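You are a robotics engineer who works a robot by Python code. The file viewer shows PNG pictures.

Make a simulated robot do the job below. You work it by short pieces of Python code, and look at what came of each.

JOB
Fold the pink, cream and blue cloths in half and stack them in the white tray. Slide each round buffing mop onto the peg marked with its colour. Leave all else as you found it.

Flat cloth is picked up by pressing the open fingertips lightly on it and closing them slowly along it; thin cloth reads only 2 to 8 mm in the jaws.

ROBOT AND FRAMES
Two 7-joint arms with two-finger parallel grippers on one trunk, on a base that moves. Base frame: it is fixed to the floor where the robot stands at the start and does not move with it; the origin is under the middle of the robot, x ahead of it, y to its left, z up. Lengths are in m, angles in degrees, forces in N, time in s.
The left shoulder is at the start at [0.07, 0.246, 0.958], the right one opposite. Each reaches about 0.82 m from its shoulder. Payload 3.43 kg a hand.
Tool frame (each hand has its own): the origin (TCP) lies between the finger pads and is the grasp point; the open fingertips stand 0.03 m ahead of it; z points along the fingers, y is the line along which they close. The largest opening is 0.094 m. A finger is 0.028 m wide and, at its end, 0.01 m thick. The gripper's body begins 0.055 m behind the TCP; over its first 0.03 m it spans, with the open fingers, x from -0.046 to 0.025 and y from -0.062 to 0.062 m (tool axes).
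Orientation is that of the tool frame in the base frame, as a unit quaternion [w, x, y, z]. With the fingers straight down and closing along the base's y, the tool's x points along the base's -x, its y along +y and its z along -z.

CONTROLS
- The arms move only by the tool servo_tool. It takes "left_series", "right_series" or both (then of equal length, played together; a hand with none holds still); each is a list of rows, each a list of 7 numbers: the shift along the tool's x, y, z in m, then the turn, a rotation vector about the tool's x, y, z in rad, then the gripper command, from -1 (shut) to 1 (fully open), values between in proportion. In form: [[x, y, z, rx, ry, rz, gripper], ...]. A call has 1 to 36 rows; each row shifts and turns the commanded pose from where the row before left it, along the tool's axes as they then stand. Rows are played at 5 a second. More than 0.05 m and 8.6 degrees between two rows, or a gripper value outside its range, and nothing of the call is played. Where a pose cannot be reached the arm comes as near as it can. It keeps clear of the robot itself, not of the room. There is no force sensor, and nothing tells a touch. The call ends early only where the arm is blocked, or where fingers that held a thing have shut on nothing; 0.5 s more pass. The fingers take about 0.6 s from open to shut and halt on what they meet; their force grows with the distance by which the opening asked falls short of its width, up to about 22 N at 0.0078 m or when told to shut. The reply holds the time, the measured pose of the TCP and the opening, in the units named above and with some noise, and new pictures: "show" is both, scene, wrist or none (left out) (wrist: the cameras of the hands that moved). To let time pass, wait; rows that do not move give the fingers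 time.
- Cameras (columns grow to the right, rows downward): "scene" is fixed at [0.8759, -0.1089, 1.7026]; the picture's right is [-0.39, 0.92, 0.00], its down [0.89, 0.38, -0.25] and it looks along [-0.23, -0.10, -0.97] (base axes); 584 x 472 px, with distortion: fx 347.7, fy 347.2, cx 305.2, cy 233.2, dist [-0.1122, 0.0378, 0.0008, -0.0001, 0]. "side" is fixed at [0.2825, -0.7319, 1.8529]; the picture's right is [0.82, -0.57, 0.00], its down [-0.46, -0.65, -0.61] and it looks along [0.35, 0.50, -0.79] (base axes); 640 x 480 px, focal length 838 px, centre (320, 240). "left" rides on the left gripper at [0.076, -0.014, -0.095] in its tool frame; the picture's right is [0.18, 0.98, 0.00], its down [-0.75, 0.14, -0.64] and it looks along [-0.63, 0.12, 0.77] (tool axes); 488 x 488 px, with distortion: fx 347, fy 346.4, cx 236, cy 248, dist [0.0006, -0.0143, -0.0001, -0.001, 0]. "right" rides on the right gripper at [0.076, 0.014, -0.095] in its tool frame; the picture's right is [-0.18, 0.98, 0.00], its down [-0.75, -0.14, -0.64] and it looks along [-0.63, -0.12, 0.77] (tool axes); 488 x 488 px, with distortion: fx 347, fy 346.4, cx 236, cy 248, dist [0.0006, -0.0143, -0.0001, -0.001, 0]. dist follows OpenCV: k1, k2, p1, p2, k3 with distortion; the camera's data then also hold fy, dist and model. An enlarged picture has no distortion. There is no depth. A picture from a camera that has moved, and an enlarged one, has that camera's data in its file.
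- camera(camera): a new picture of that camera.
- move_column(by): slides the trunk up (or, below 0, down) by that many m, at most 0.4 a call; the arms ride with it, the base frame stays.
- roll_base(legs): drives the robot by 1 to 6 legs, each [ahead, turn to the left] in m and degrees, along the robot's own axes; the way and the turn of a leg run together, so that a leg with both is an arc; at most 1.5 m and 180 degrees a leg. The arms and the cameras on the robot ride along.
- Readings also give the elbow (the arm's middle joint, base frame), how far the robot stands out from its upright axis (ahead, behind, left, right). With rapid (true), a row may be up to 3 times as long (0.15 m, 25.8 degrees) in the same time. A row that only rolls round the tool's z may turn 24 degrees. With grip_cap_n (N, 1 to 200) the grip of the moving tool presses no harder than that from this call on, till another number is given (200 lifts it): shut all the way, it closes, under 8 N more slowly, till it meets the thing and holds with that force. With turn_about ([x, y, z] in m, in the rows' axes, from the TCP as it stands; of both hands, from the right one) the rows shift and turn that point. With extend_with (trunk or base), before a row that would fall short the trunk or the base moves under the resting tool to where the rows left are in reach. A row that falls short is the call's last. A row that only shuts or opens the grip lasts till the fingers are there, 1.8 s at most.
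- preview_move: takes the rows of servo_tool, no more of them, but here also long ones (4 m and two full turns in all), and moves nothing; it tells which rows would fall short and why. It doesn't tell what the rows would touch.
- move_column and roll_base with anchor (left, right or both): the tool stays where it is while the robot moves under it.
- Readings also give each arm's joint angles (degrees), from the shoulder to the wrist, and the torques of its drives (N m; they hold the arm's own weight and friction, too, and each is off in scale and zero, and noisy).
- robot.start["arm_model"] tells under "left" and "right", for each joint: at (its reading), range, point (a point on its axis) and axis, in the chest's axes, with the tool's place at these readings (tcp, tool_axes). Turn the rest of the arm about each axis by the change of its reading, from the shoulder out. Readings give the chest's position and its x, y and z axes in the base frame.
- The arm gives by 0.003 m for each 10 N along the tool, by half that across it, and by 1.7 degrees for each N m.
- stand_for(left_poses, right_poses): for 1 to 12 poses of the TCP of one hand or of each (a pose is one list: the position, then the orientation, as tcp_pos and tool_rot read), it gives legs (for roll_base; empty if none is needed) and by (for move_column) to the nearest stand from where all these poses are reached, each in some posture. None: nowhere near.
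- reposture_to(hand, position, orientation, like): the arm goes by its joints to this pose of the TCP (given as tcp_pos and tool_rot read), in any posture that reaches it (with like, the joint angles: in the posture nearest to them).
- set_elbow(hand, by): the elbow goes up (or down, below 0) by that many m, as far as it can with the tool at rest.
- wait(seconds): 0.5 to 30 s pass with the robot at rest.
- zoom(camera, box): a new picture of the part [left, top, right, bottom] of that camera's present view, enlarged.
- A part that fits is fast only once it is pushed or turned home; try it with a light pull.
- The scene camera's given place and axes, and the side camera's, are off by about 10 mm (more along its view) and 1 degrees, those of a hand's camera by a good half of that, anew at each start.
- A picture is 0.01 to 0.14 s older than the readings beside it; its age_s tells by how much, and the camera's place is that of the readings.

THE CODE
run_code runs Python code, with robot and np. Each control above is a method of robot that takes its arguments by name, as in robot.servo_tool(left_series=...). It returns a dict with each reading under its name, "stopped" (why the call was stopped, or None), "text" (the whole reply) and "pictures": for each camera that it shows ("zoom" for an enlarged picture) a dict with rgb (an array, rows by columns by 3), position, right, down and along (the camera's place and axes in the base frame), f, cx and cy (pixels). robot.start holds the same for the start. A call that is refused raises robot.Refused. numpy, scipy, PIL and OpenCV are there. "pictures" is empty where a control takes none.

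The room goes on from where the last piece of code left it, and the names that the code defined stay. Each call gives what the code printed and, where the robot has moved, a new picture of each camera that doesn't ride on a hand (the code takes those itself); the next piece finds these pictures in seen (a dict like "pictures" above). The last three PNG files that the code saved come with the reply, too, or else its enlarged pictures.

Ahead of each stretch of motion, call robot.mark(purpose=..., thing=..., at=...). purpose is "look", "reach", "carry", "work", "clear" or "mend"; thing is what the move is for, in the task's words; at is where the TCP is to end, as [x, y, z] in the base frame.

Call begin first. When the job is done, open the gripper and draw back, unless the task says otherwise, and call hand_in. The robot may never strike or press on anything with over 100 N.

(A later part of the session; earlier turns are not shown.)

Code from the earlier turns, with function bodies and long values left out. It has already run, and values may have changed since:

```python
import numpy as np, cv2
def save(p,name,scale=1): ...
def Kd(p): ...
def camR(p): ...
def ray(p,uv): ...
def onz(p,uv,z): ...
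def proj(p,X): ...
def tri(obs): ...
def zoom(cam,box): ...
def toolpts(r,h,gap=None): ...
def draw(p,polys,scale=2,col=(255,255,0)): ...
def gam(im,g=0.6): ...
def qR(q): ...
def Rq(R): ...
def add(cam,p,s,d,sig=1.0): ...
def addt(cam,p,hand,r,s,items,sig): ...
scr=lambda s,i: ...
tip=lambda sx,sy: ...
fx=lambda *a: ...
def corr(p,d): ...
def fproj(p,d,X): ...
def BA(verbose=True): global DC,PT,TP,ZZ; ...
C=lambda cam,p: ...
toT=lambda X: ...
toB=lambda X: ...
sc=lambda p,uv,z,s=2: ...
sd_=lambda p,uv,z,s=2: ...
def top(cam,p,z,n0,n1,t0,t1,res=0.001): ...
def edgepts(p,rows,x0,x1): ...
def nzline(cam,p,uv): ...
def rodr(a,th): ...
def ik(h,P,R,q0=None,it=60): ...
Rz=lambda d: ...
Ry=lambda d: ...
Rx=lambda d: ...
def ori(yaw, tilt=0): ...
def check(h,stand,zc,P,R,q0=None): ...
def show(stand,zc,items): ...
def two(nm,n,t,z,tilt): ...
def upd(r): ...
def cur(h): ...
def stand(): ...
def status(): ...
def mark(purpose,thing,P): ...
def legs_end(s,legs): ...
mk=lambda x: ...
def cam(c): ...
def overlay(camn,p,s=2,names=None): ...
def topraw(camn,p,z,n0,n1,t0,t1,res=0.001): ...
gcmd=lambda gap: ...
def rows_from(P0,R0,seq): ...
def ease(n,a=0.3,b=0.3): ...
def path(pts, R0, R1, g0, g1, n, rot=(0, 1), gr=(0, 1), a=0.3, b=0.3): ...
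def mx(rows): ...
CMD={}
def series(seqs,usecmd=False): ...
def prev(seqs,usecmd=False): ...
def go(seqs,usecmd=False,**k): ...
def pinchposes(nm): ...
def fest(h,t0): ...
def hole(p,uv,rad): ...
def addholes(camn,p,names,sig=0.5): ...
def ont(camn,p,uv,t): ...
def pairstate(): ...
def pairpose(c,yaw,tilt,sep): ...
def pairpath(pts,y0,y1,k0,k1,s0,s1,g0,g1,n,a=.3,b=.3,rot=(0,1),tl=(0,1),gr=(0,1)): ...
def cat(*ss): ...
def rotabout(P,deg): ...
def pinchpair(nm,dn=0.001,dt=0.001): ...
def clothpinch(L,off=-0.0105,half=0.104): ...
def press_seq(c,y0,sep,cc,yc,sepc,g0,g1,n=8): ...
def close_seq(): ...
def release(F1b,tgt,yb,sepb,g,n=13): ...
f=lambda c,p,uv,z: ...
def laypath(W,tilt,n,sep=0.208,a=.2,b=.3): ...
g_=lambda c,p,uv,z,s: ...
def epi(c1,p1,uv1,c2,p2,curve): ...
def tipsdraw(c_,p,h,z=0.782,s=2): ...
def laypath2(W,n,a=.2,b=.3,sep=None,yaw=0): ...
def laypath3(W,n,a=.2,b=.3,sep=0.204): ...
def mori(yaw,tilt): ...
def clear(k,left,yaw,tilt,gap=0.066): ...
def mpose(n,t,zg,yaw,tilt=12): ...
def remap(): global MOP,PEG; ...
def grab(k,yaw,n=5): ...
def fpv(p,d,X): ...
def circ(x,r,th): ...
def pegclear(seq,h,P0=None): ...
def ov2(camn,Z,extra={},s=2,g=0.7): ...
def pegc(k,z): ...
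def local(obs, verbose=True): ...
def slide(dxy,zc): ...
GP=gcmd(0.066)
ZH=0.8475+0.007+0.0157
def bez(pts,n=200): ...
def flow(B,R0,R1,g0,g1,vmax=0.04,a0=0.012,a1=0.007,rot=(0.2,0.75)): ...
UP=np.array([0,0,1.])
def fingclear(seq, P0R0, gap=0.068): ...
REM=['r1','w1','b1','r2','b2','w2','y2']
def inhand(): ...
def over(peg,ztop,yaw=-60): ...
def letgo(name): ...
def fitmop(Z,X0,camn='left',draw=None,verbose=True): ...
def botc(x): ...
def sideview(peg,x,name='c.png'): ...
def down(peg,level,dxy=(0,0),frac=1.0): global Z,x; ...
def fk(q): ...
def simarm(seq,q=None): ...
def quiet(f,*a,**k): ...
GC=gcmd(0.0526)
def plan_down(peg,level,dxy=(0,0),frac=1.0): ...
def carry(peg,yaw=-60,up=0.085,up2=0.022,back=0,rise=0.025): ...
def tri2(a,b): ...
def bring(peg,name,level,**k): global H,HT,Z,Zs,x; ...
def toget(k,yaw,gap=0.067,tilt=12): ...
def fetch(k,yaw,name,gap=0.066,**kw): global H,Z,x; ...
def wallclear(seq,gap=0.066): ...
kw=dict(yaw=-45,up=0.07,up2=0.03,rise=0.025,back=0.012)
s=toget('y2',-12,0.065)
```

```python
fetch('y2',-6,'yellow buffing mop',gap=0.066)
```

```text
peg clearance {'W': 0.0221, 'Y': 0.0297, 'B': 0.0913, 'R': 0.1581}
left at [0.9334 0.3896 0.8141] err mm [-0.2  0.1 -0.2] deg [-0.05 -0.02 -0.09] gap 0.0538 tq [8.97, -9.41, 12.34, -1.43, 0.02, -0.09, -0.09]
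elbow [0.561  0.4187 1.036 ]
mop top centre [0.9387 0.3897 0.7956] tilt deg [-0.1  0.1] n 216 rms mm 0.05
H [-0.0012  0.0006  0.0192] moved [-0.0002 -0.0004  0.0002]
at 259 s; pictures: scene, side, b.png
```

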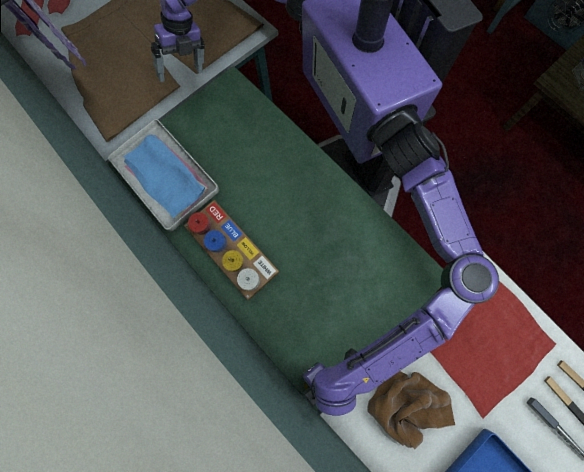

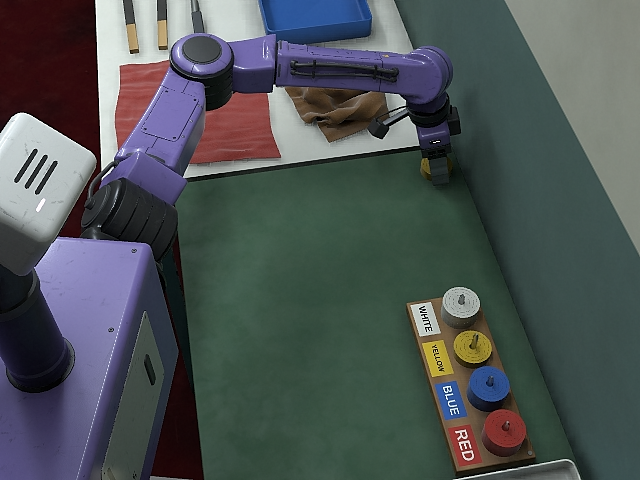

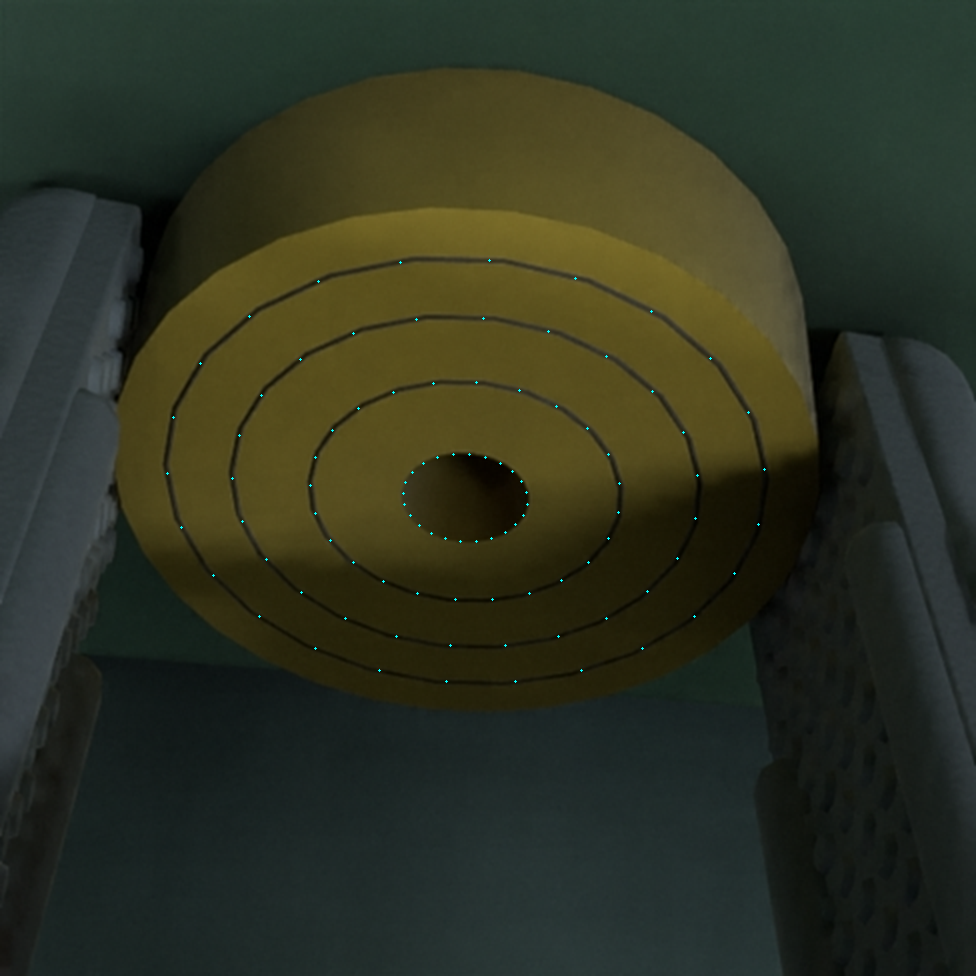

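```python
kw=dict(yaw=-58,up=0.075,up2=0.03,rise=0.025,back=0.02)
s=carry('Y',**kw);prev({'left':s},True);print(fingclear(s,CMD['left'],0.054),wallclear(s,0.054))
if wallclear(s,0.054).min()>0.01 and pegclear(s,inhand()[0])['W']>0.012: bring('Y','yellow buffing mop',1,**kw)
```

```text
mop over pegs {'W': 0.016, 'Y': 0.0071}
{'left_series': (np.float64(0.0397), np.float64(8.9), 15)}
every row is in reach
{'W': 0.0268, 'Y': 0.0252, 'B': 0.0421, 'R': 0.1031} [0.012 0.012 0.017 0.024 0.028 0.032 0.036 0.035 0.034 0.035 0.038 0.041 0.043 0.044 0.044]
mop over pegs {'W': 0.016, 'Y': 0.0071}
Traceback (most recent call last):
  File "code136", line 3, in <module>
    if wallclear(s,0.054).min()>0.01 and pegclear(s,inhand()[0])['W']>0.012: bring('Y','yellow buffing mop',1,**kw)
                                                                             ~~~~~^^^^^^^^^^^^^^^^^^^^^^^^^^^^^^^^^
  File "code124", line 4, in bring
    r=go({'left':seq},True)
  File "code15", line 52, in go
    kw=series(seqs,usecmd);r=upd(robot.servo_tool(**kw,**k))
                                 ~~~~~~~~~~~~~~~~^^^^^^^^^^
Refused: row 6 steps farther than a row can; nothing moved
at 259 s; pictures: scene, side
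```

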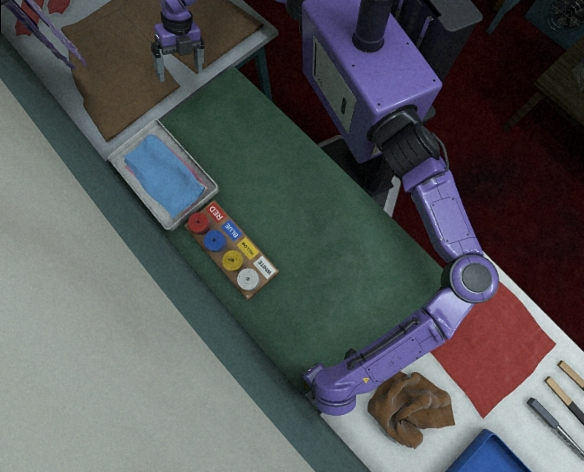

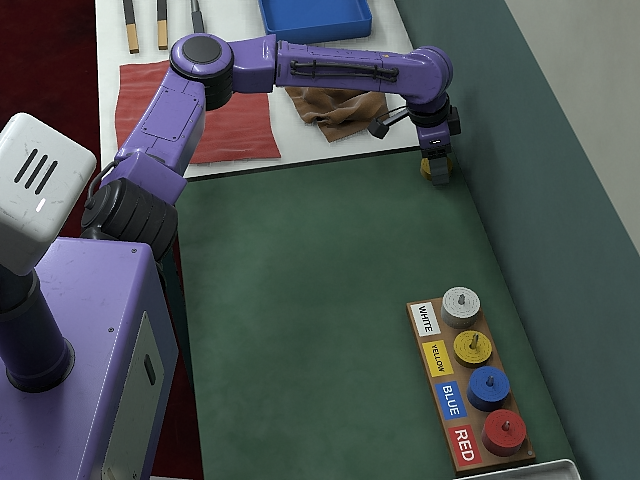

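```python
def carry(peg,yaw=-60,up=0.085,up2=0.022,back=0,rise=0.025):
    P0,R0=CMD['left'];P,R=over(peg,ZH,yaw);A=P0+UP*rise;b=P+UP*up2;b[:2]+=(P0-P)[:2]*0.05
    B=np.r_[[P0],bez([A,A+UP*up+[-back,0,0],b,P])]
    seq=flow(B,R0,R,GC,GC,vmax=0.04,a0=0.01,a1=0.008,rot=(0.15,0.9));print('mop over pegs',pegclear(seq,inhand()[0]))
    return seq
s=carry('Y',**kw);m=mx(series({'left':s},True)['left_series']);print(m,wallclear(s,0.054))
if wallclear(s,0.054).min()>0.01 and m[1]<8.4: bring('Y','yellow buffing mop',1,**kw)
```

```text
mop over pegs {'W': 0.016, 'Y': 0.0071}
(np.float64(0.0397), np.float64(6.5), 15) [0.012 0.012 0.017 0.023 0.028 0.032 0.036 0.038 0.038 0.039 0.04  0.041 0.043 0.044 0.044]
mop over pegs {'W': 0.016, 'Y': 0.0071}
left at [0.8848 0.0219 0.8891] err mm [-0.2  0.2  0.3] deg [-0.09  0.02  0.03] gap 0.0538 tq [12.85, -2.04, 11.76, -3.14, 0.04, -0.06, -0.14]
mop top centre [0.8882 0.0187 0.8714] tilt deg [-0.6  0.5] n 216 rms mm 0.15
H [-0.0006  0.0012  0.0183] top-peg mm [-0.3  1.3 23.9] bottom [-0.4  1.1  8.2] as held before [-0.4  0.3 23.1]
at 262 s; pictures: scene, side, b.png, a.png, c.png
```

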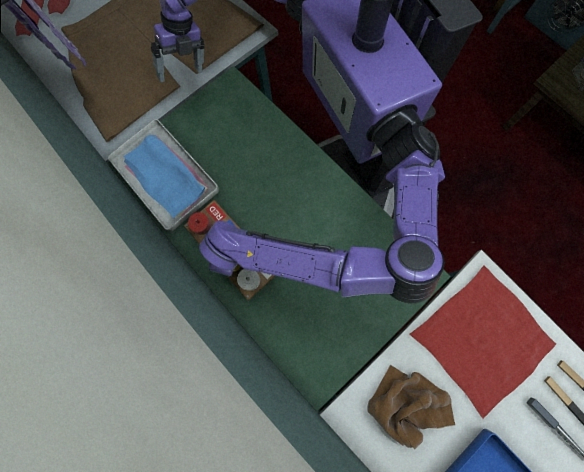

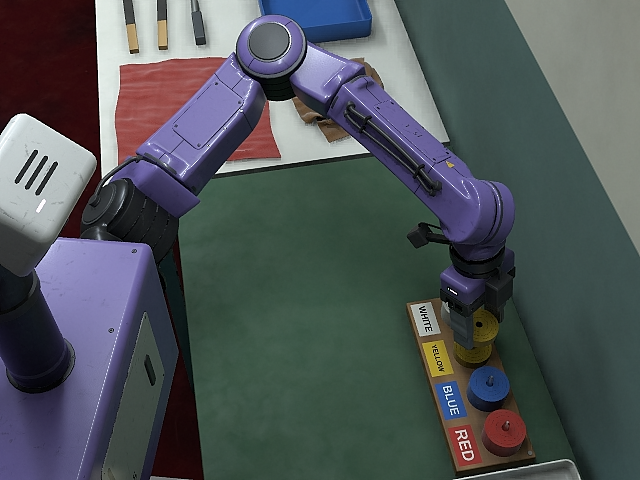

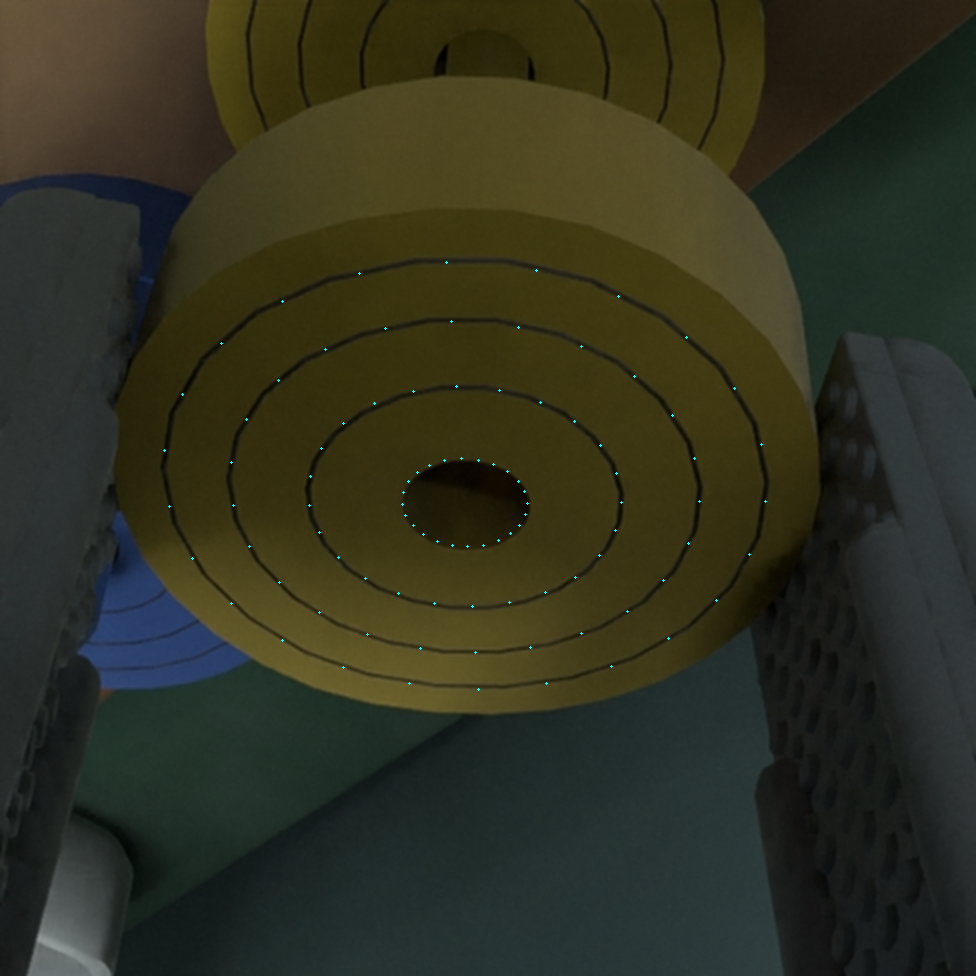

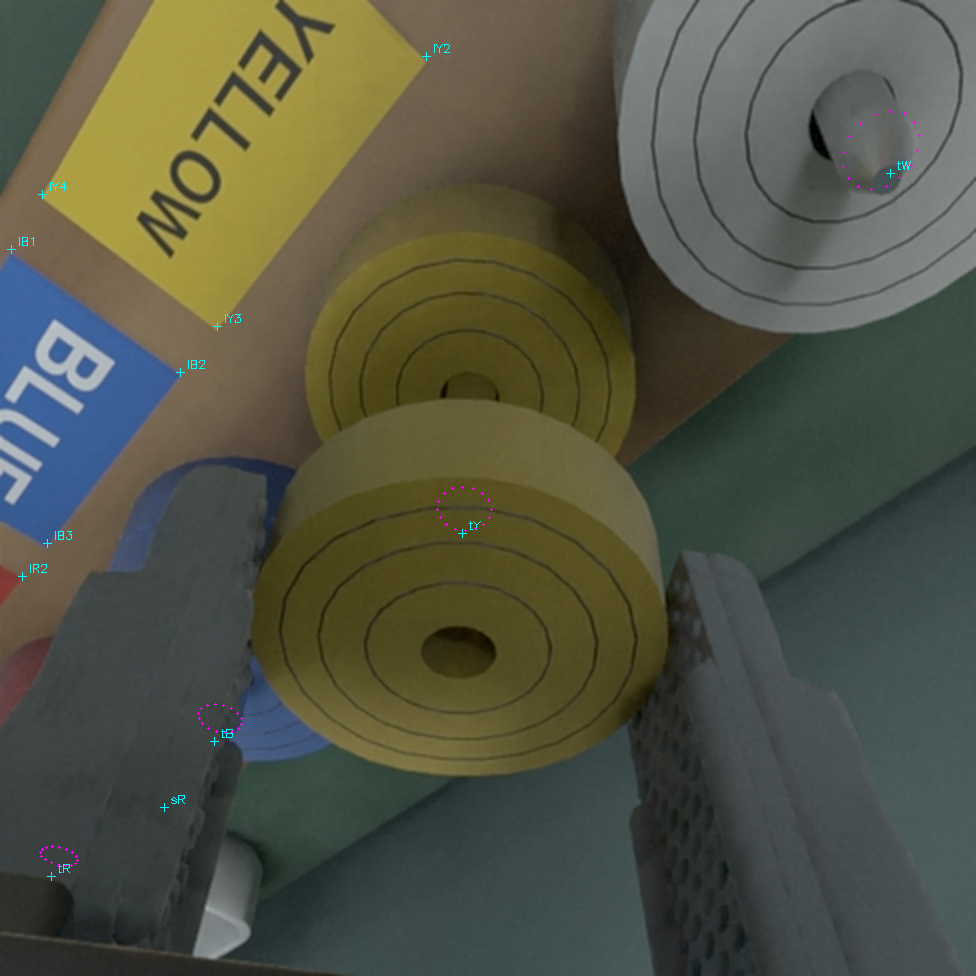

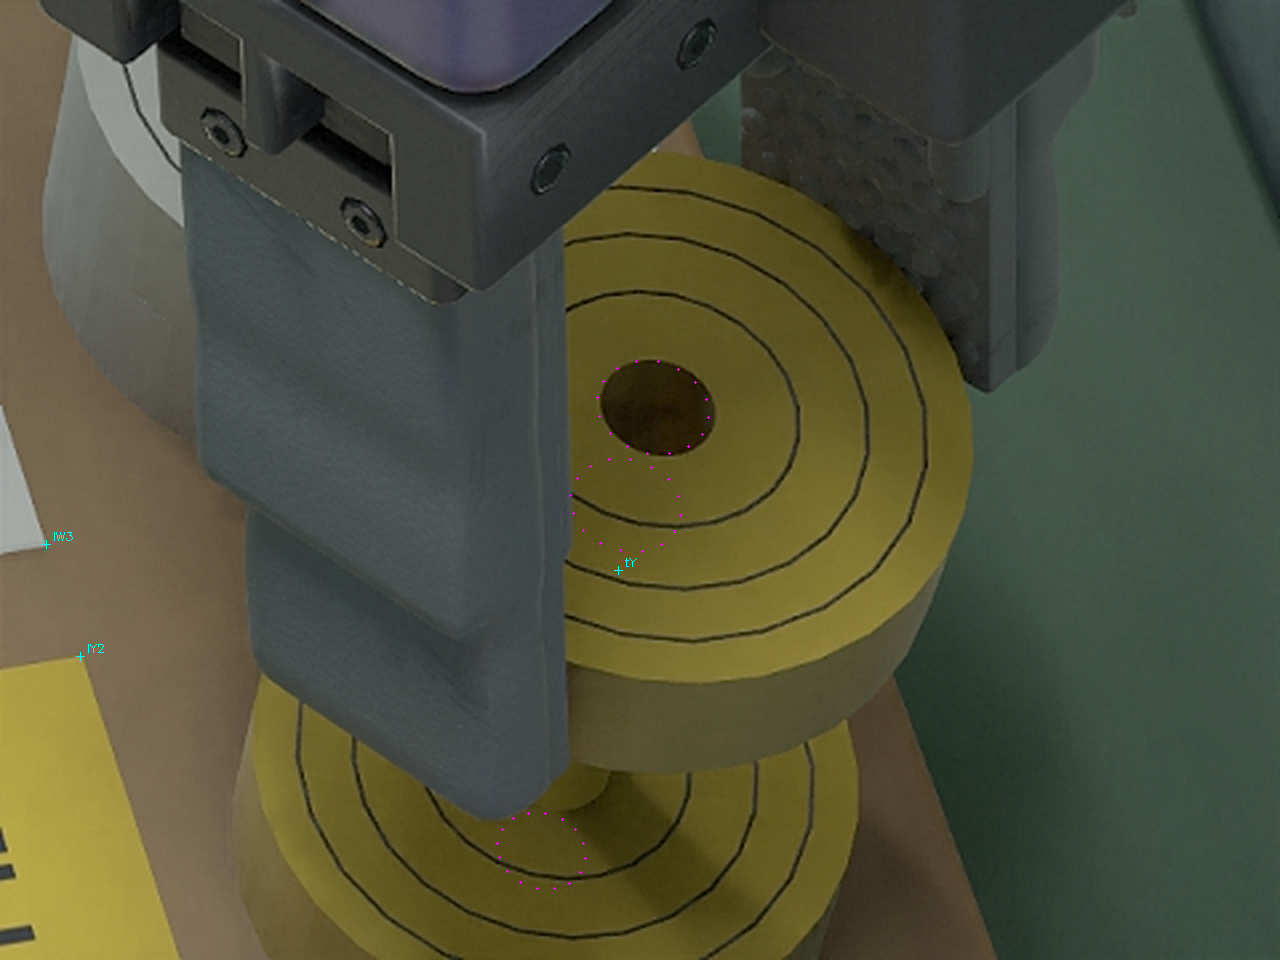

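```python
down('Y',1.08,dxy=(-0.1,0.25))
```

```text
turn [ 0. -0. -0.] shift mm [ 0.2 -0.9] stop above seat mm 0.4
left at [0.8853 0.0214 0.8482] err mm [ 0.2  0.6 -0.2] deg [-0.08  0.01 -0.05] gap 0.0538 tq [12.99, -2.0, 11.43, -2.8, 0.03, -0.05, -0.16]
mop top centre [0.8889 0.0183 0.8306] tilt deg [-0.6  0.5] n 207 rms mm 0.17
hole-peg mm [  0.5   0.8 -16.9]
at 264 s; pictures: scene, side, b.png, c.png
```

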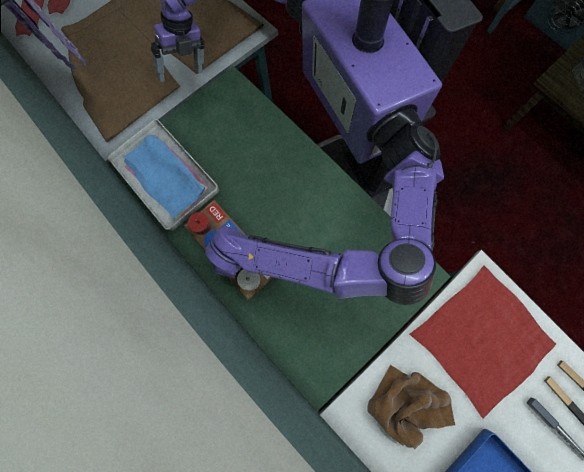

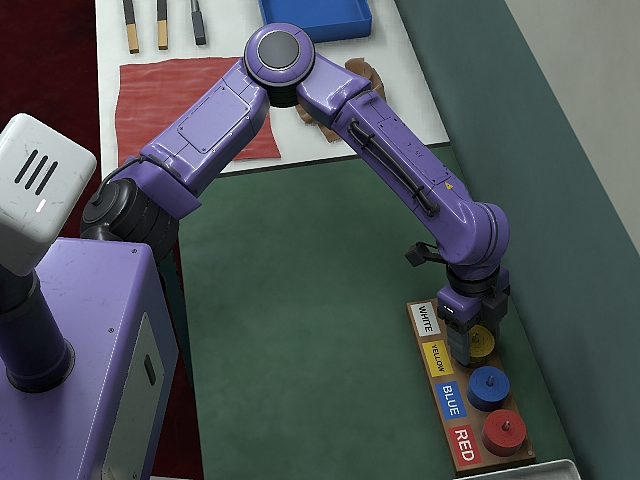

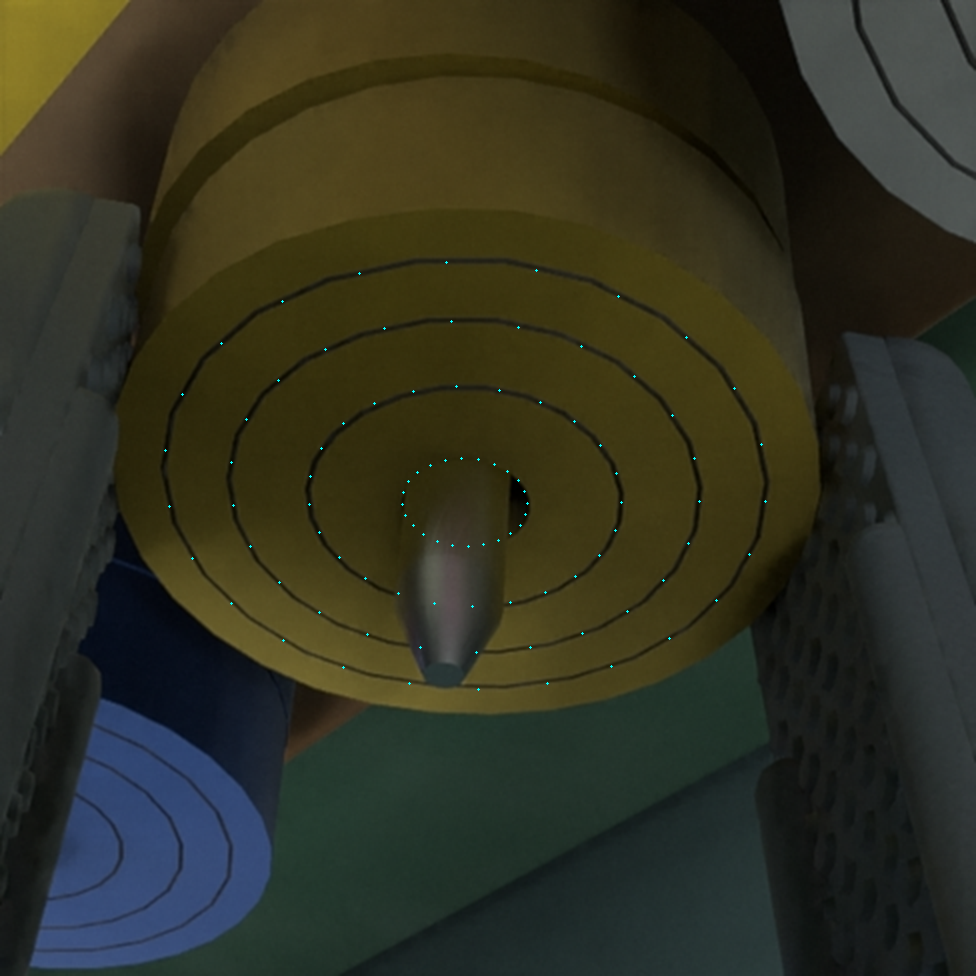

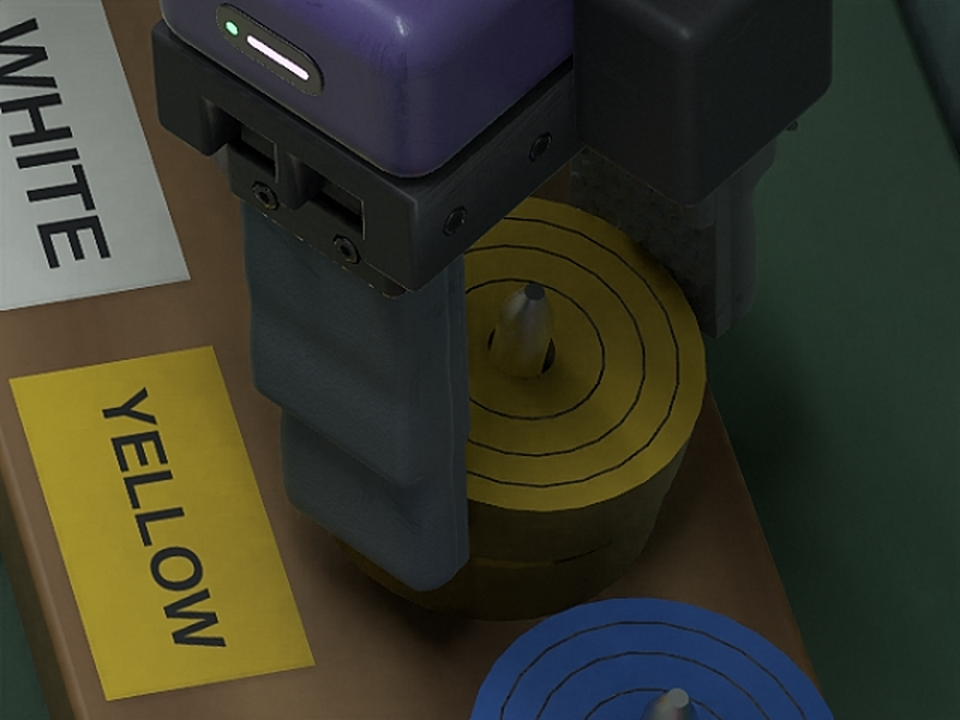

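```python
P0,R0=CMD['left'];P=np.array([0.765,0.05,0.95]);A=P0+UP*0.035
B=np.r_[[P0],bez([A,A+UP*0.06,P])]
seq=[(P0,R0,GP)]+flow(B,R0,R0,GP,1.0,vmax=0.04,a0=0.012,a1=0.012,rot=(0.4,0.95))
q,E=simarm(seq);print(q.round(0),E[-1],fingclear(seq,CMD['left']));prev({'left':seq},True)
assert E[:,2].min()>0.95
mark('clear','yellow buffing mop',P);go({'left':seq},True,grip_cap_n=200);status()
save(zoom('side',[380,265,580,480]),'a.png',1.6);save(zoom('scene',[95,105,295,310]),'b.png',2);save(cam('scene'),'c.png',2)
```

```text
[150.  69.  47. 128. -41. -93.  38.] [0.5918 0.383  1.1241] {'W': 0.0414, 'Y': 0.0286, 'B': 0.0384, 'R': 0.0992}
{'left_series': (np.float64(0.0394), np.float64(0.0), 9)}
every row is in reach
left at [0.7652 0.0497 0.9496] err mm [ 0.2 -0.3 -0.4] deg [ 0.02 -0.02  0.04] gap 0.0939 tq [9.14, -3.84, 9.89, -3.33, 0.13, -0.18, -0.07]
t 266.7 stand [  0.3075  -0.0641 -15.8776   1.0262]
left [0.7652 0.0497 0.9496] z-axis [ 0.113 -0.177 -0.978] yaw -58.0 gap 0.0939 [148.5, 68.8, 48.4, 128.2, -41.0, -93.6, 38.3] [9.14, -3.84, 9.89, -3.33, 0.13, -0.18, -0.07]
right [ 0.6595 -0.4198  0.9801] z-axis [ 0.341  0.    -0.94 ] yaw 80.7 gap 0.0927 [106.6, 73.6, 97.4, 127.5, -49.2, -109.5, -5.8] [7.88, -1.19, 7.53, -2.05, -0.22, 0.05, -0.03]
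at 267 s; pictures: scene, side, a.png, b.png, c.png
```

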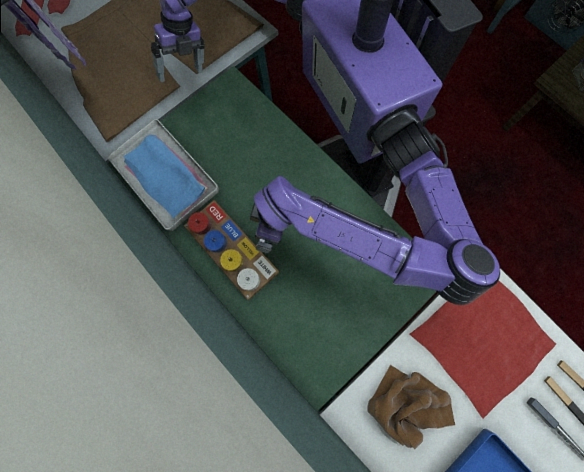

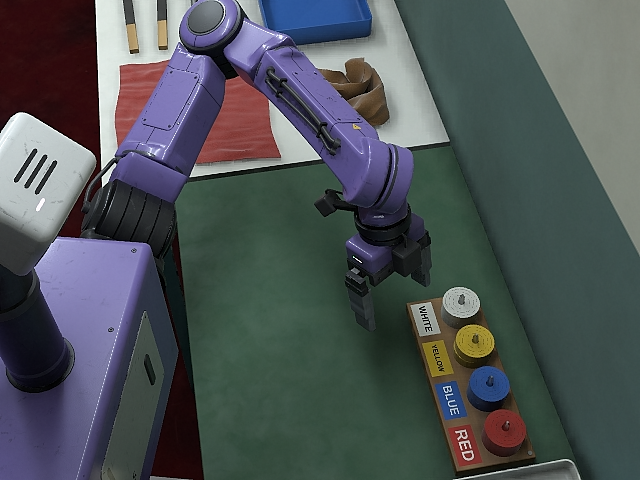

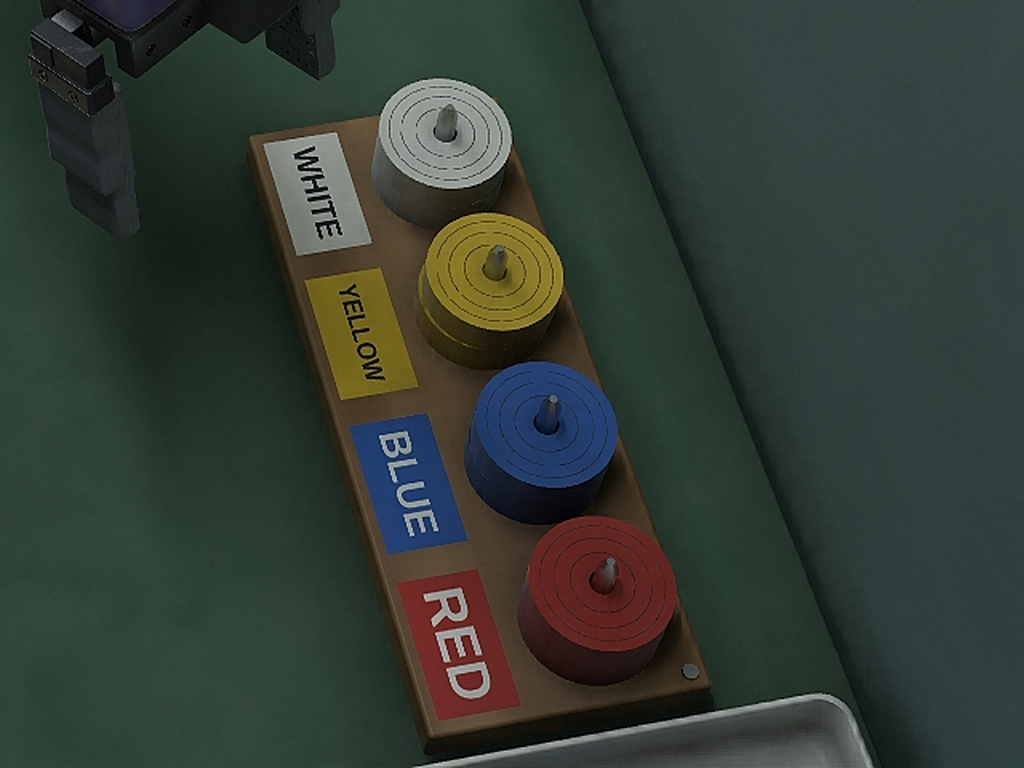

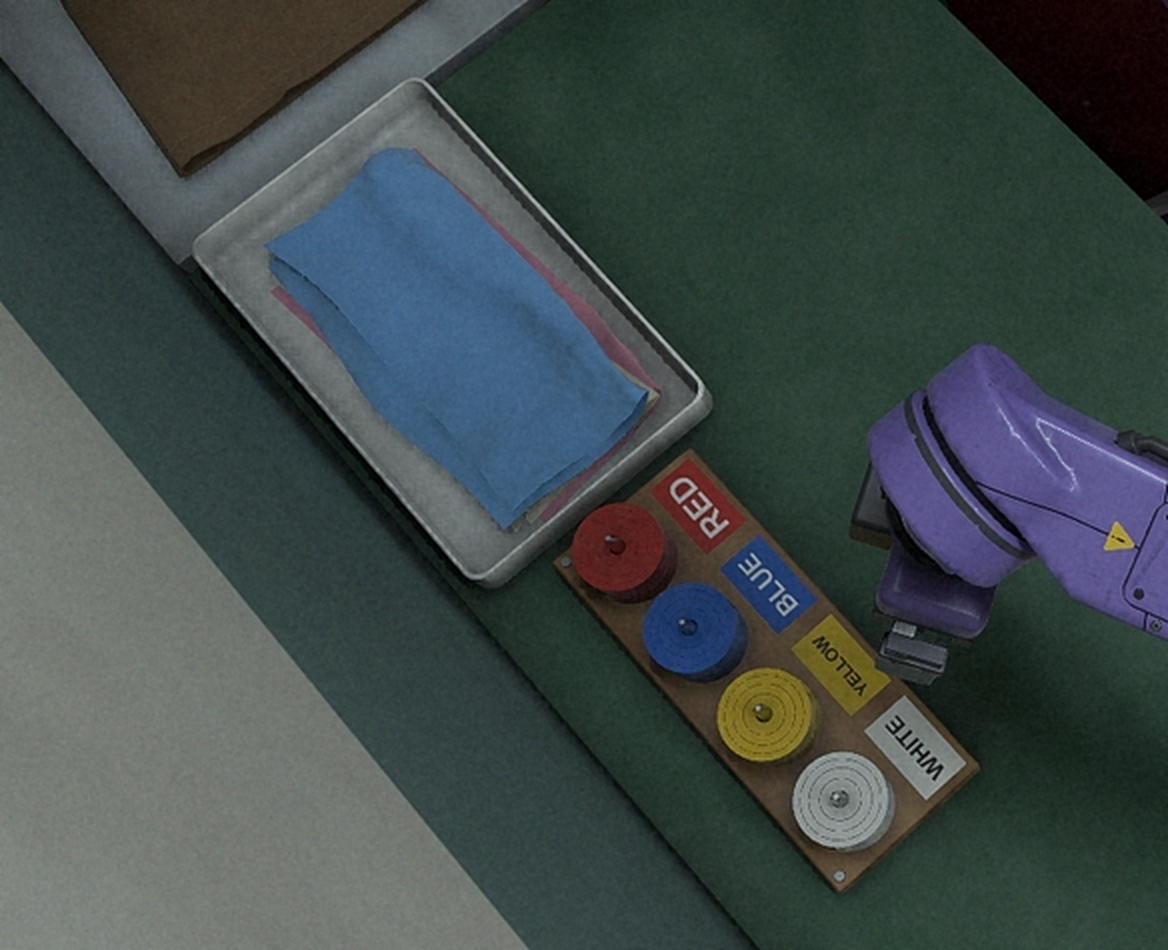

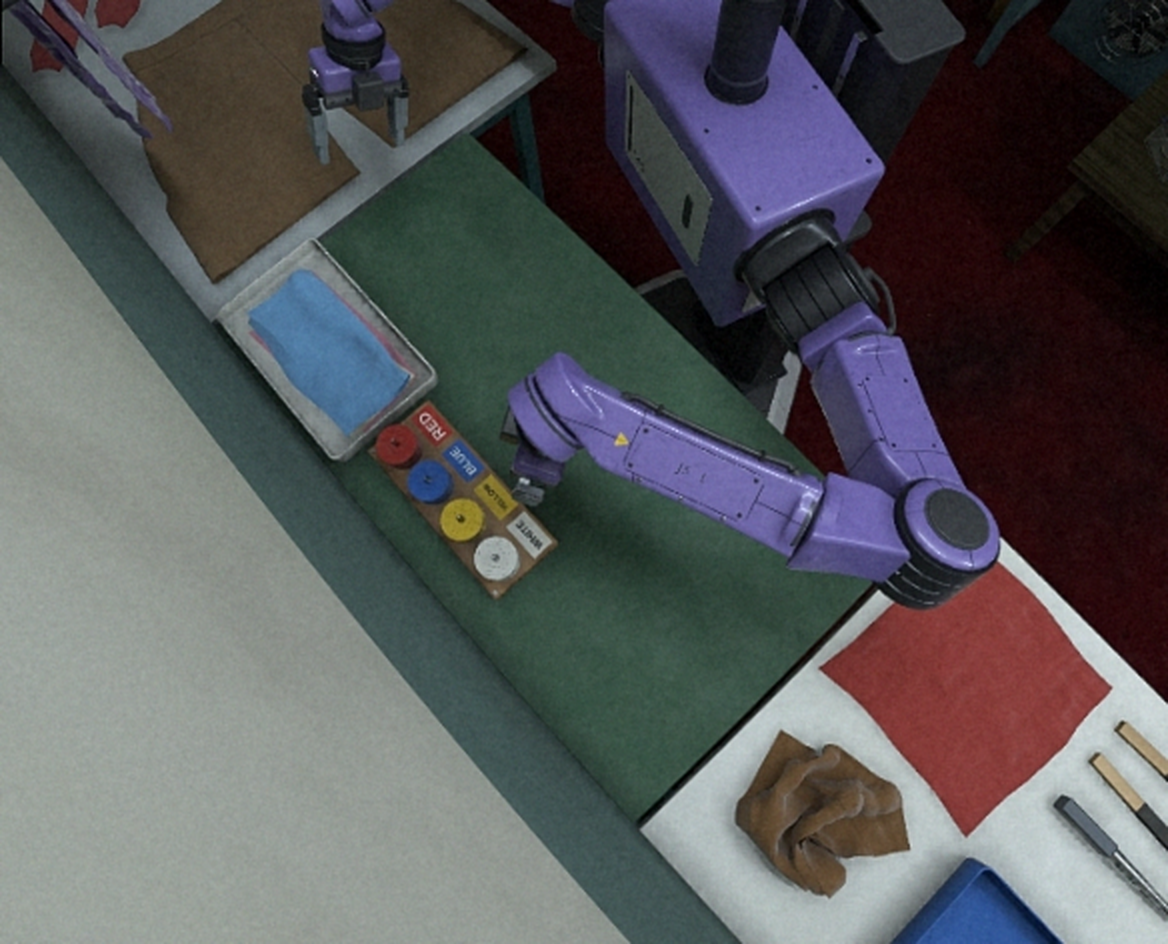

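```python
st=robot.start['pictures'];print(list(st))
a=st['scene']['rgb'];b=cam('scene')['rgb'];save(np.hstack([a,b]),'a.png',1.5)
if 'side' in st: save(np.hstack([st['side']['rgb'],cam('side')['rgb']]),'b.png',1.4)
```

```text
['scene', 'right', 'left', 'side']
at 267 s; pictures: a.png, b.png
```

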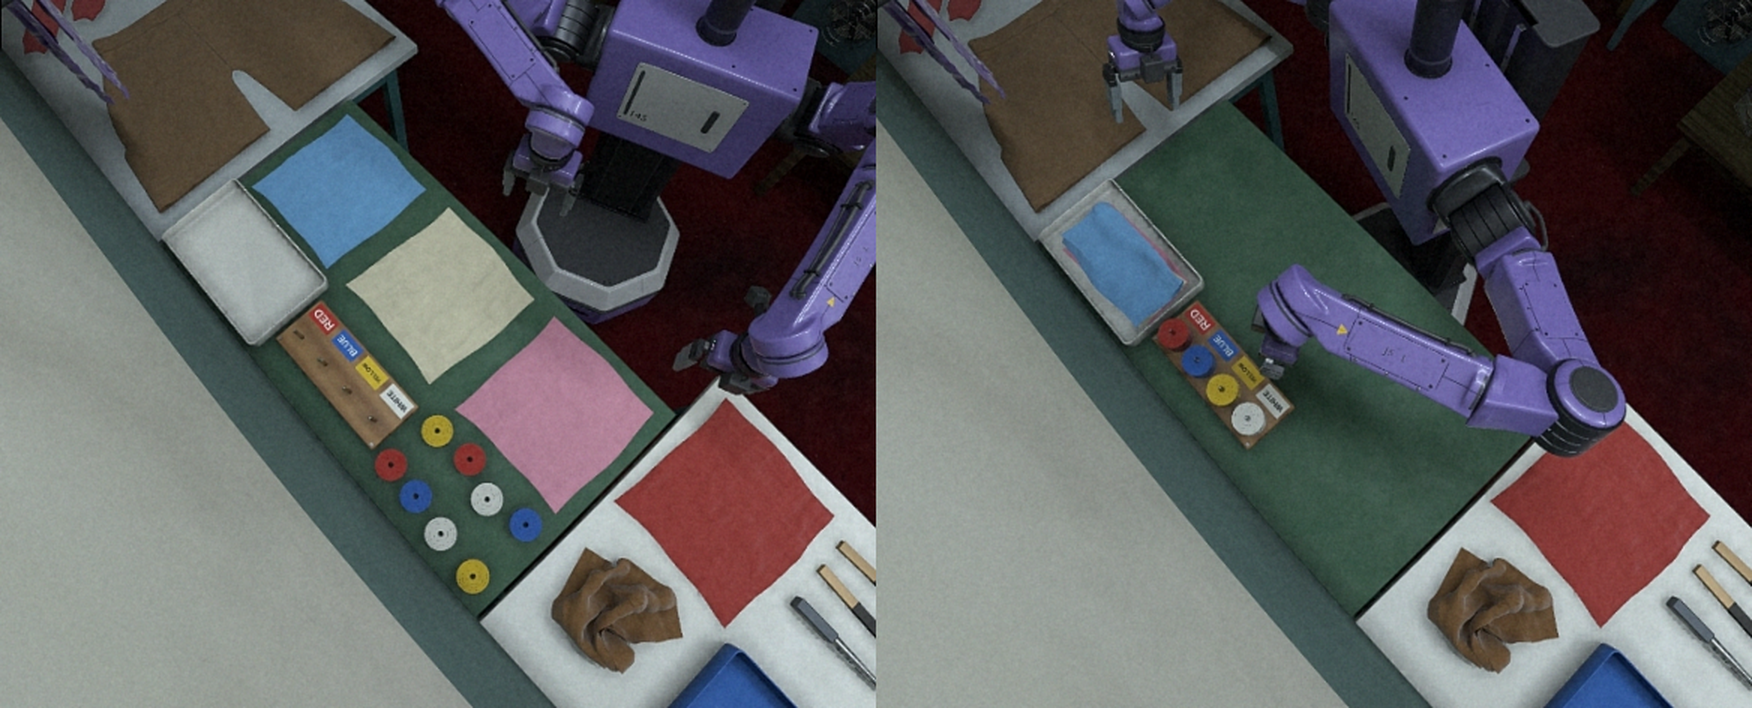

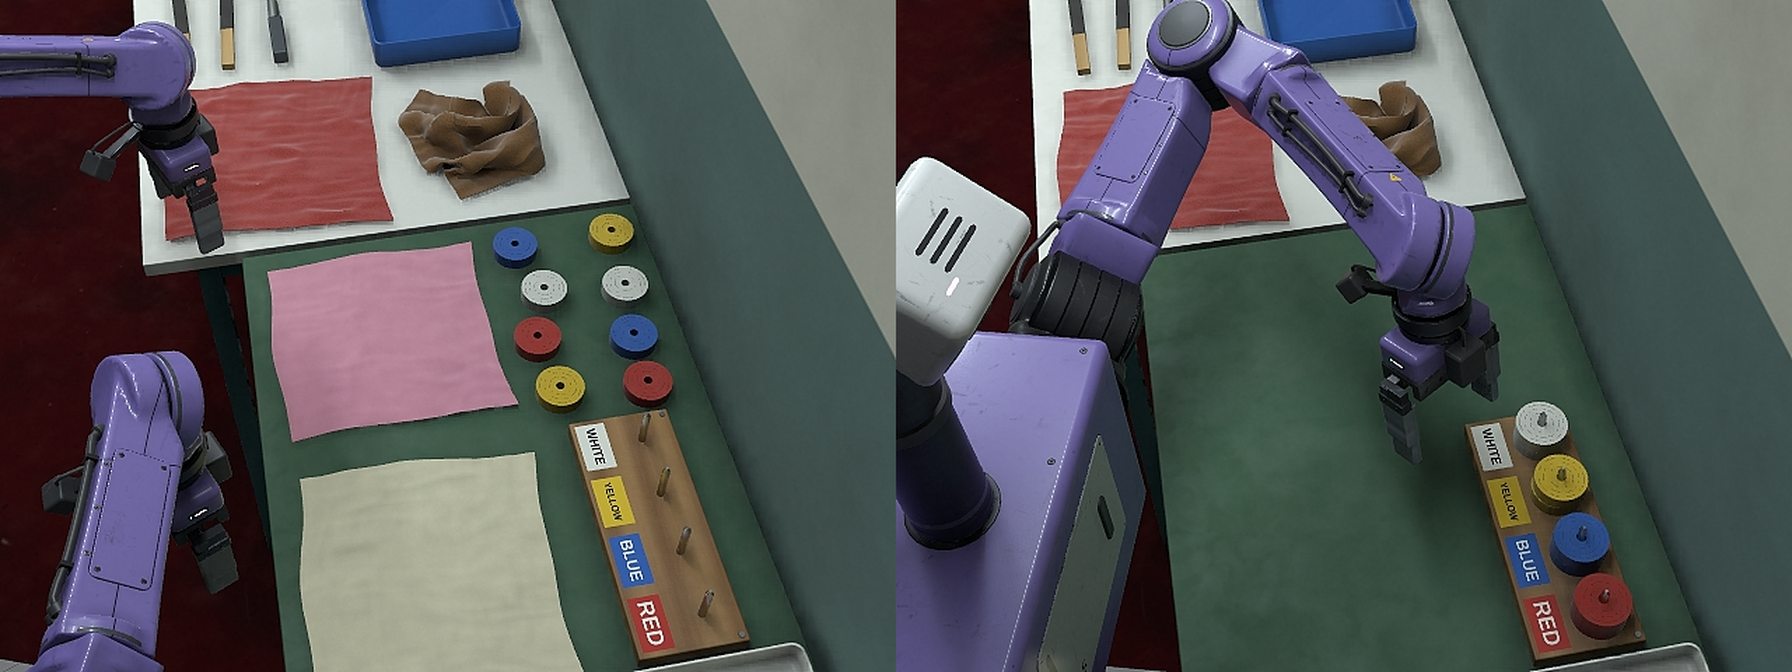

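Request:
hand_in()

```text
Handed in.
```

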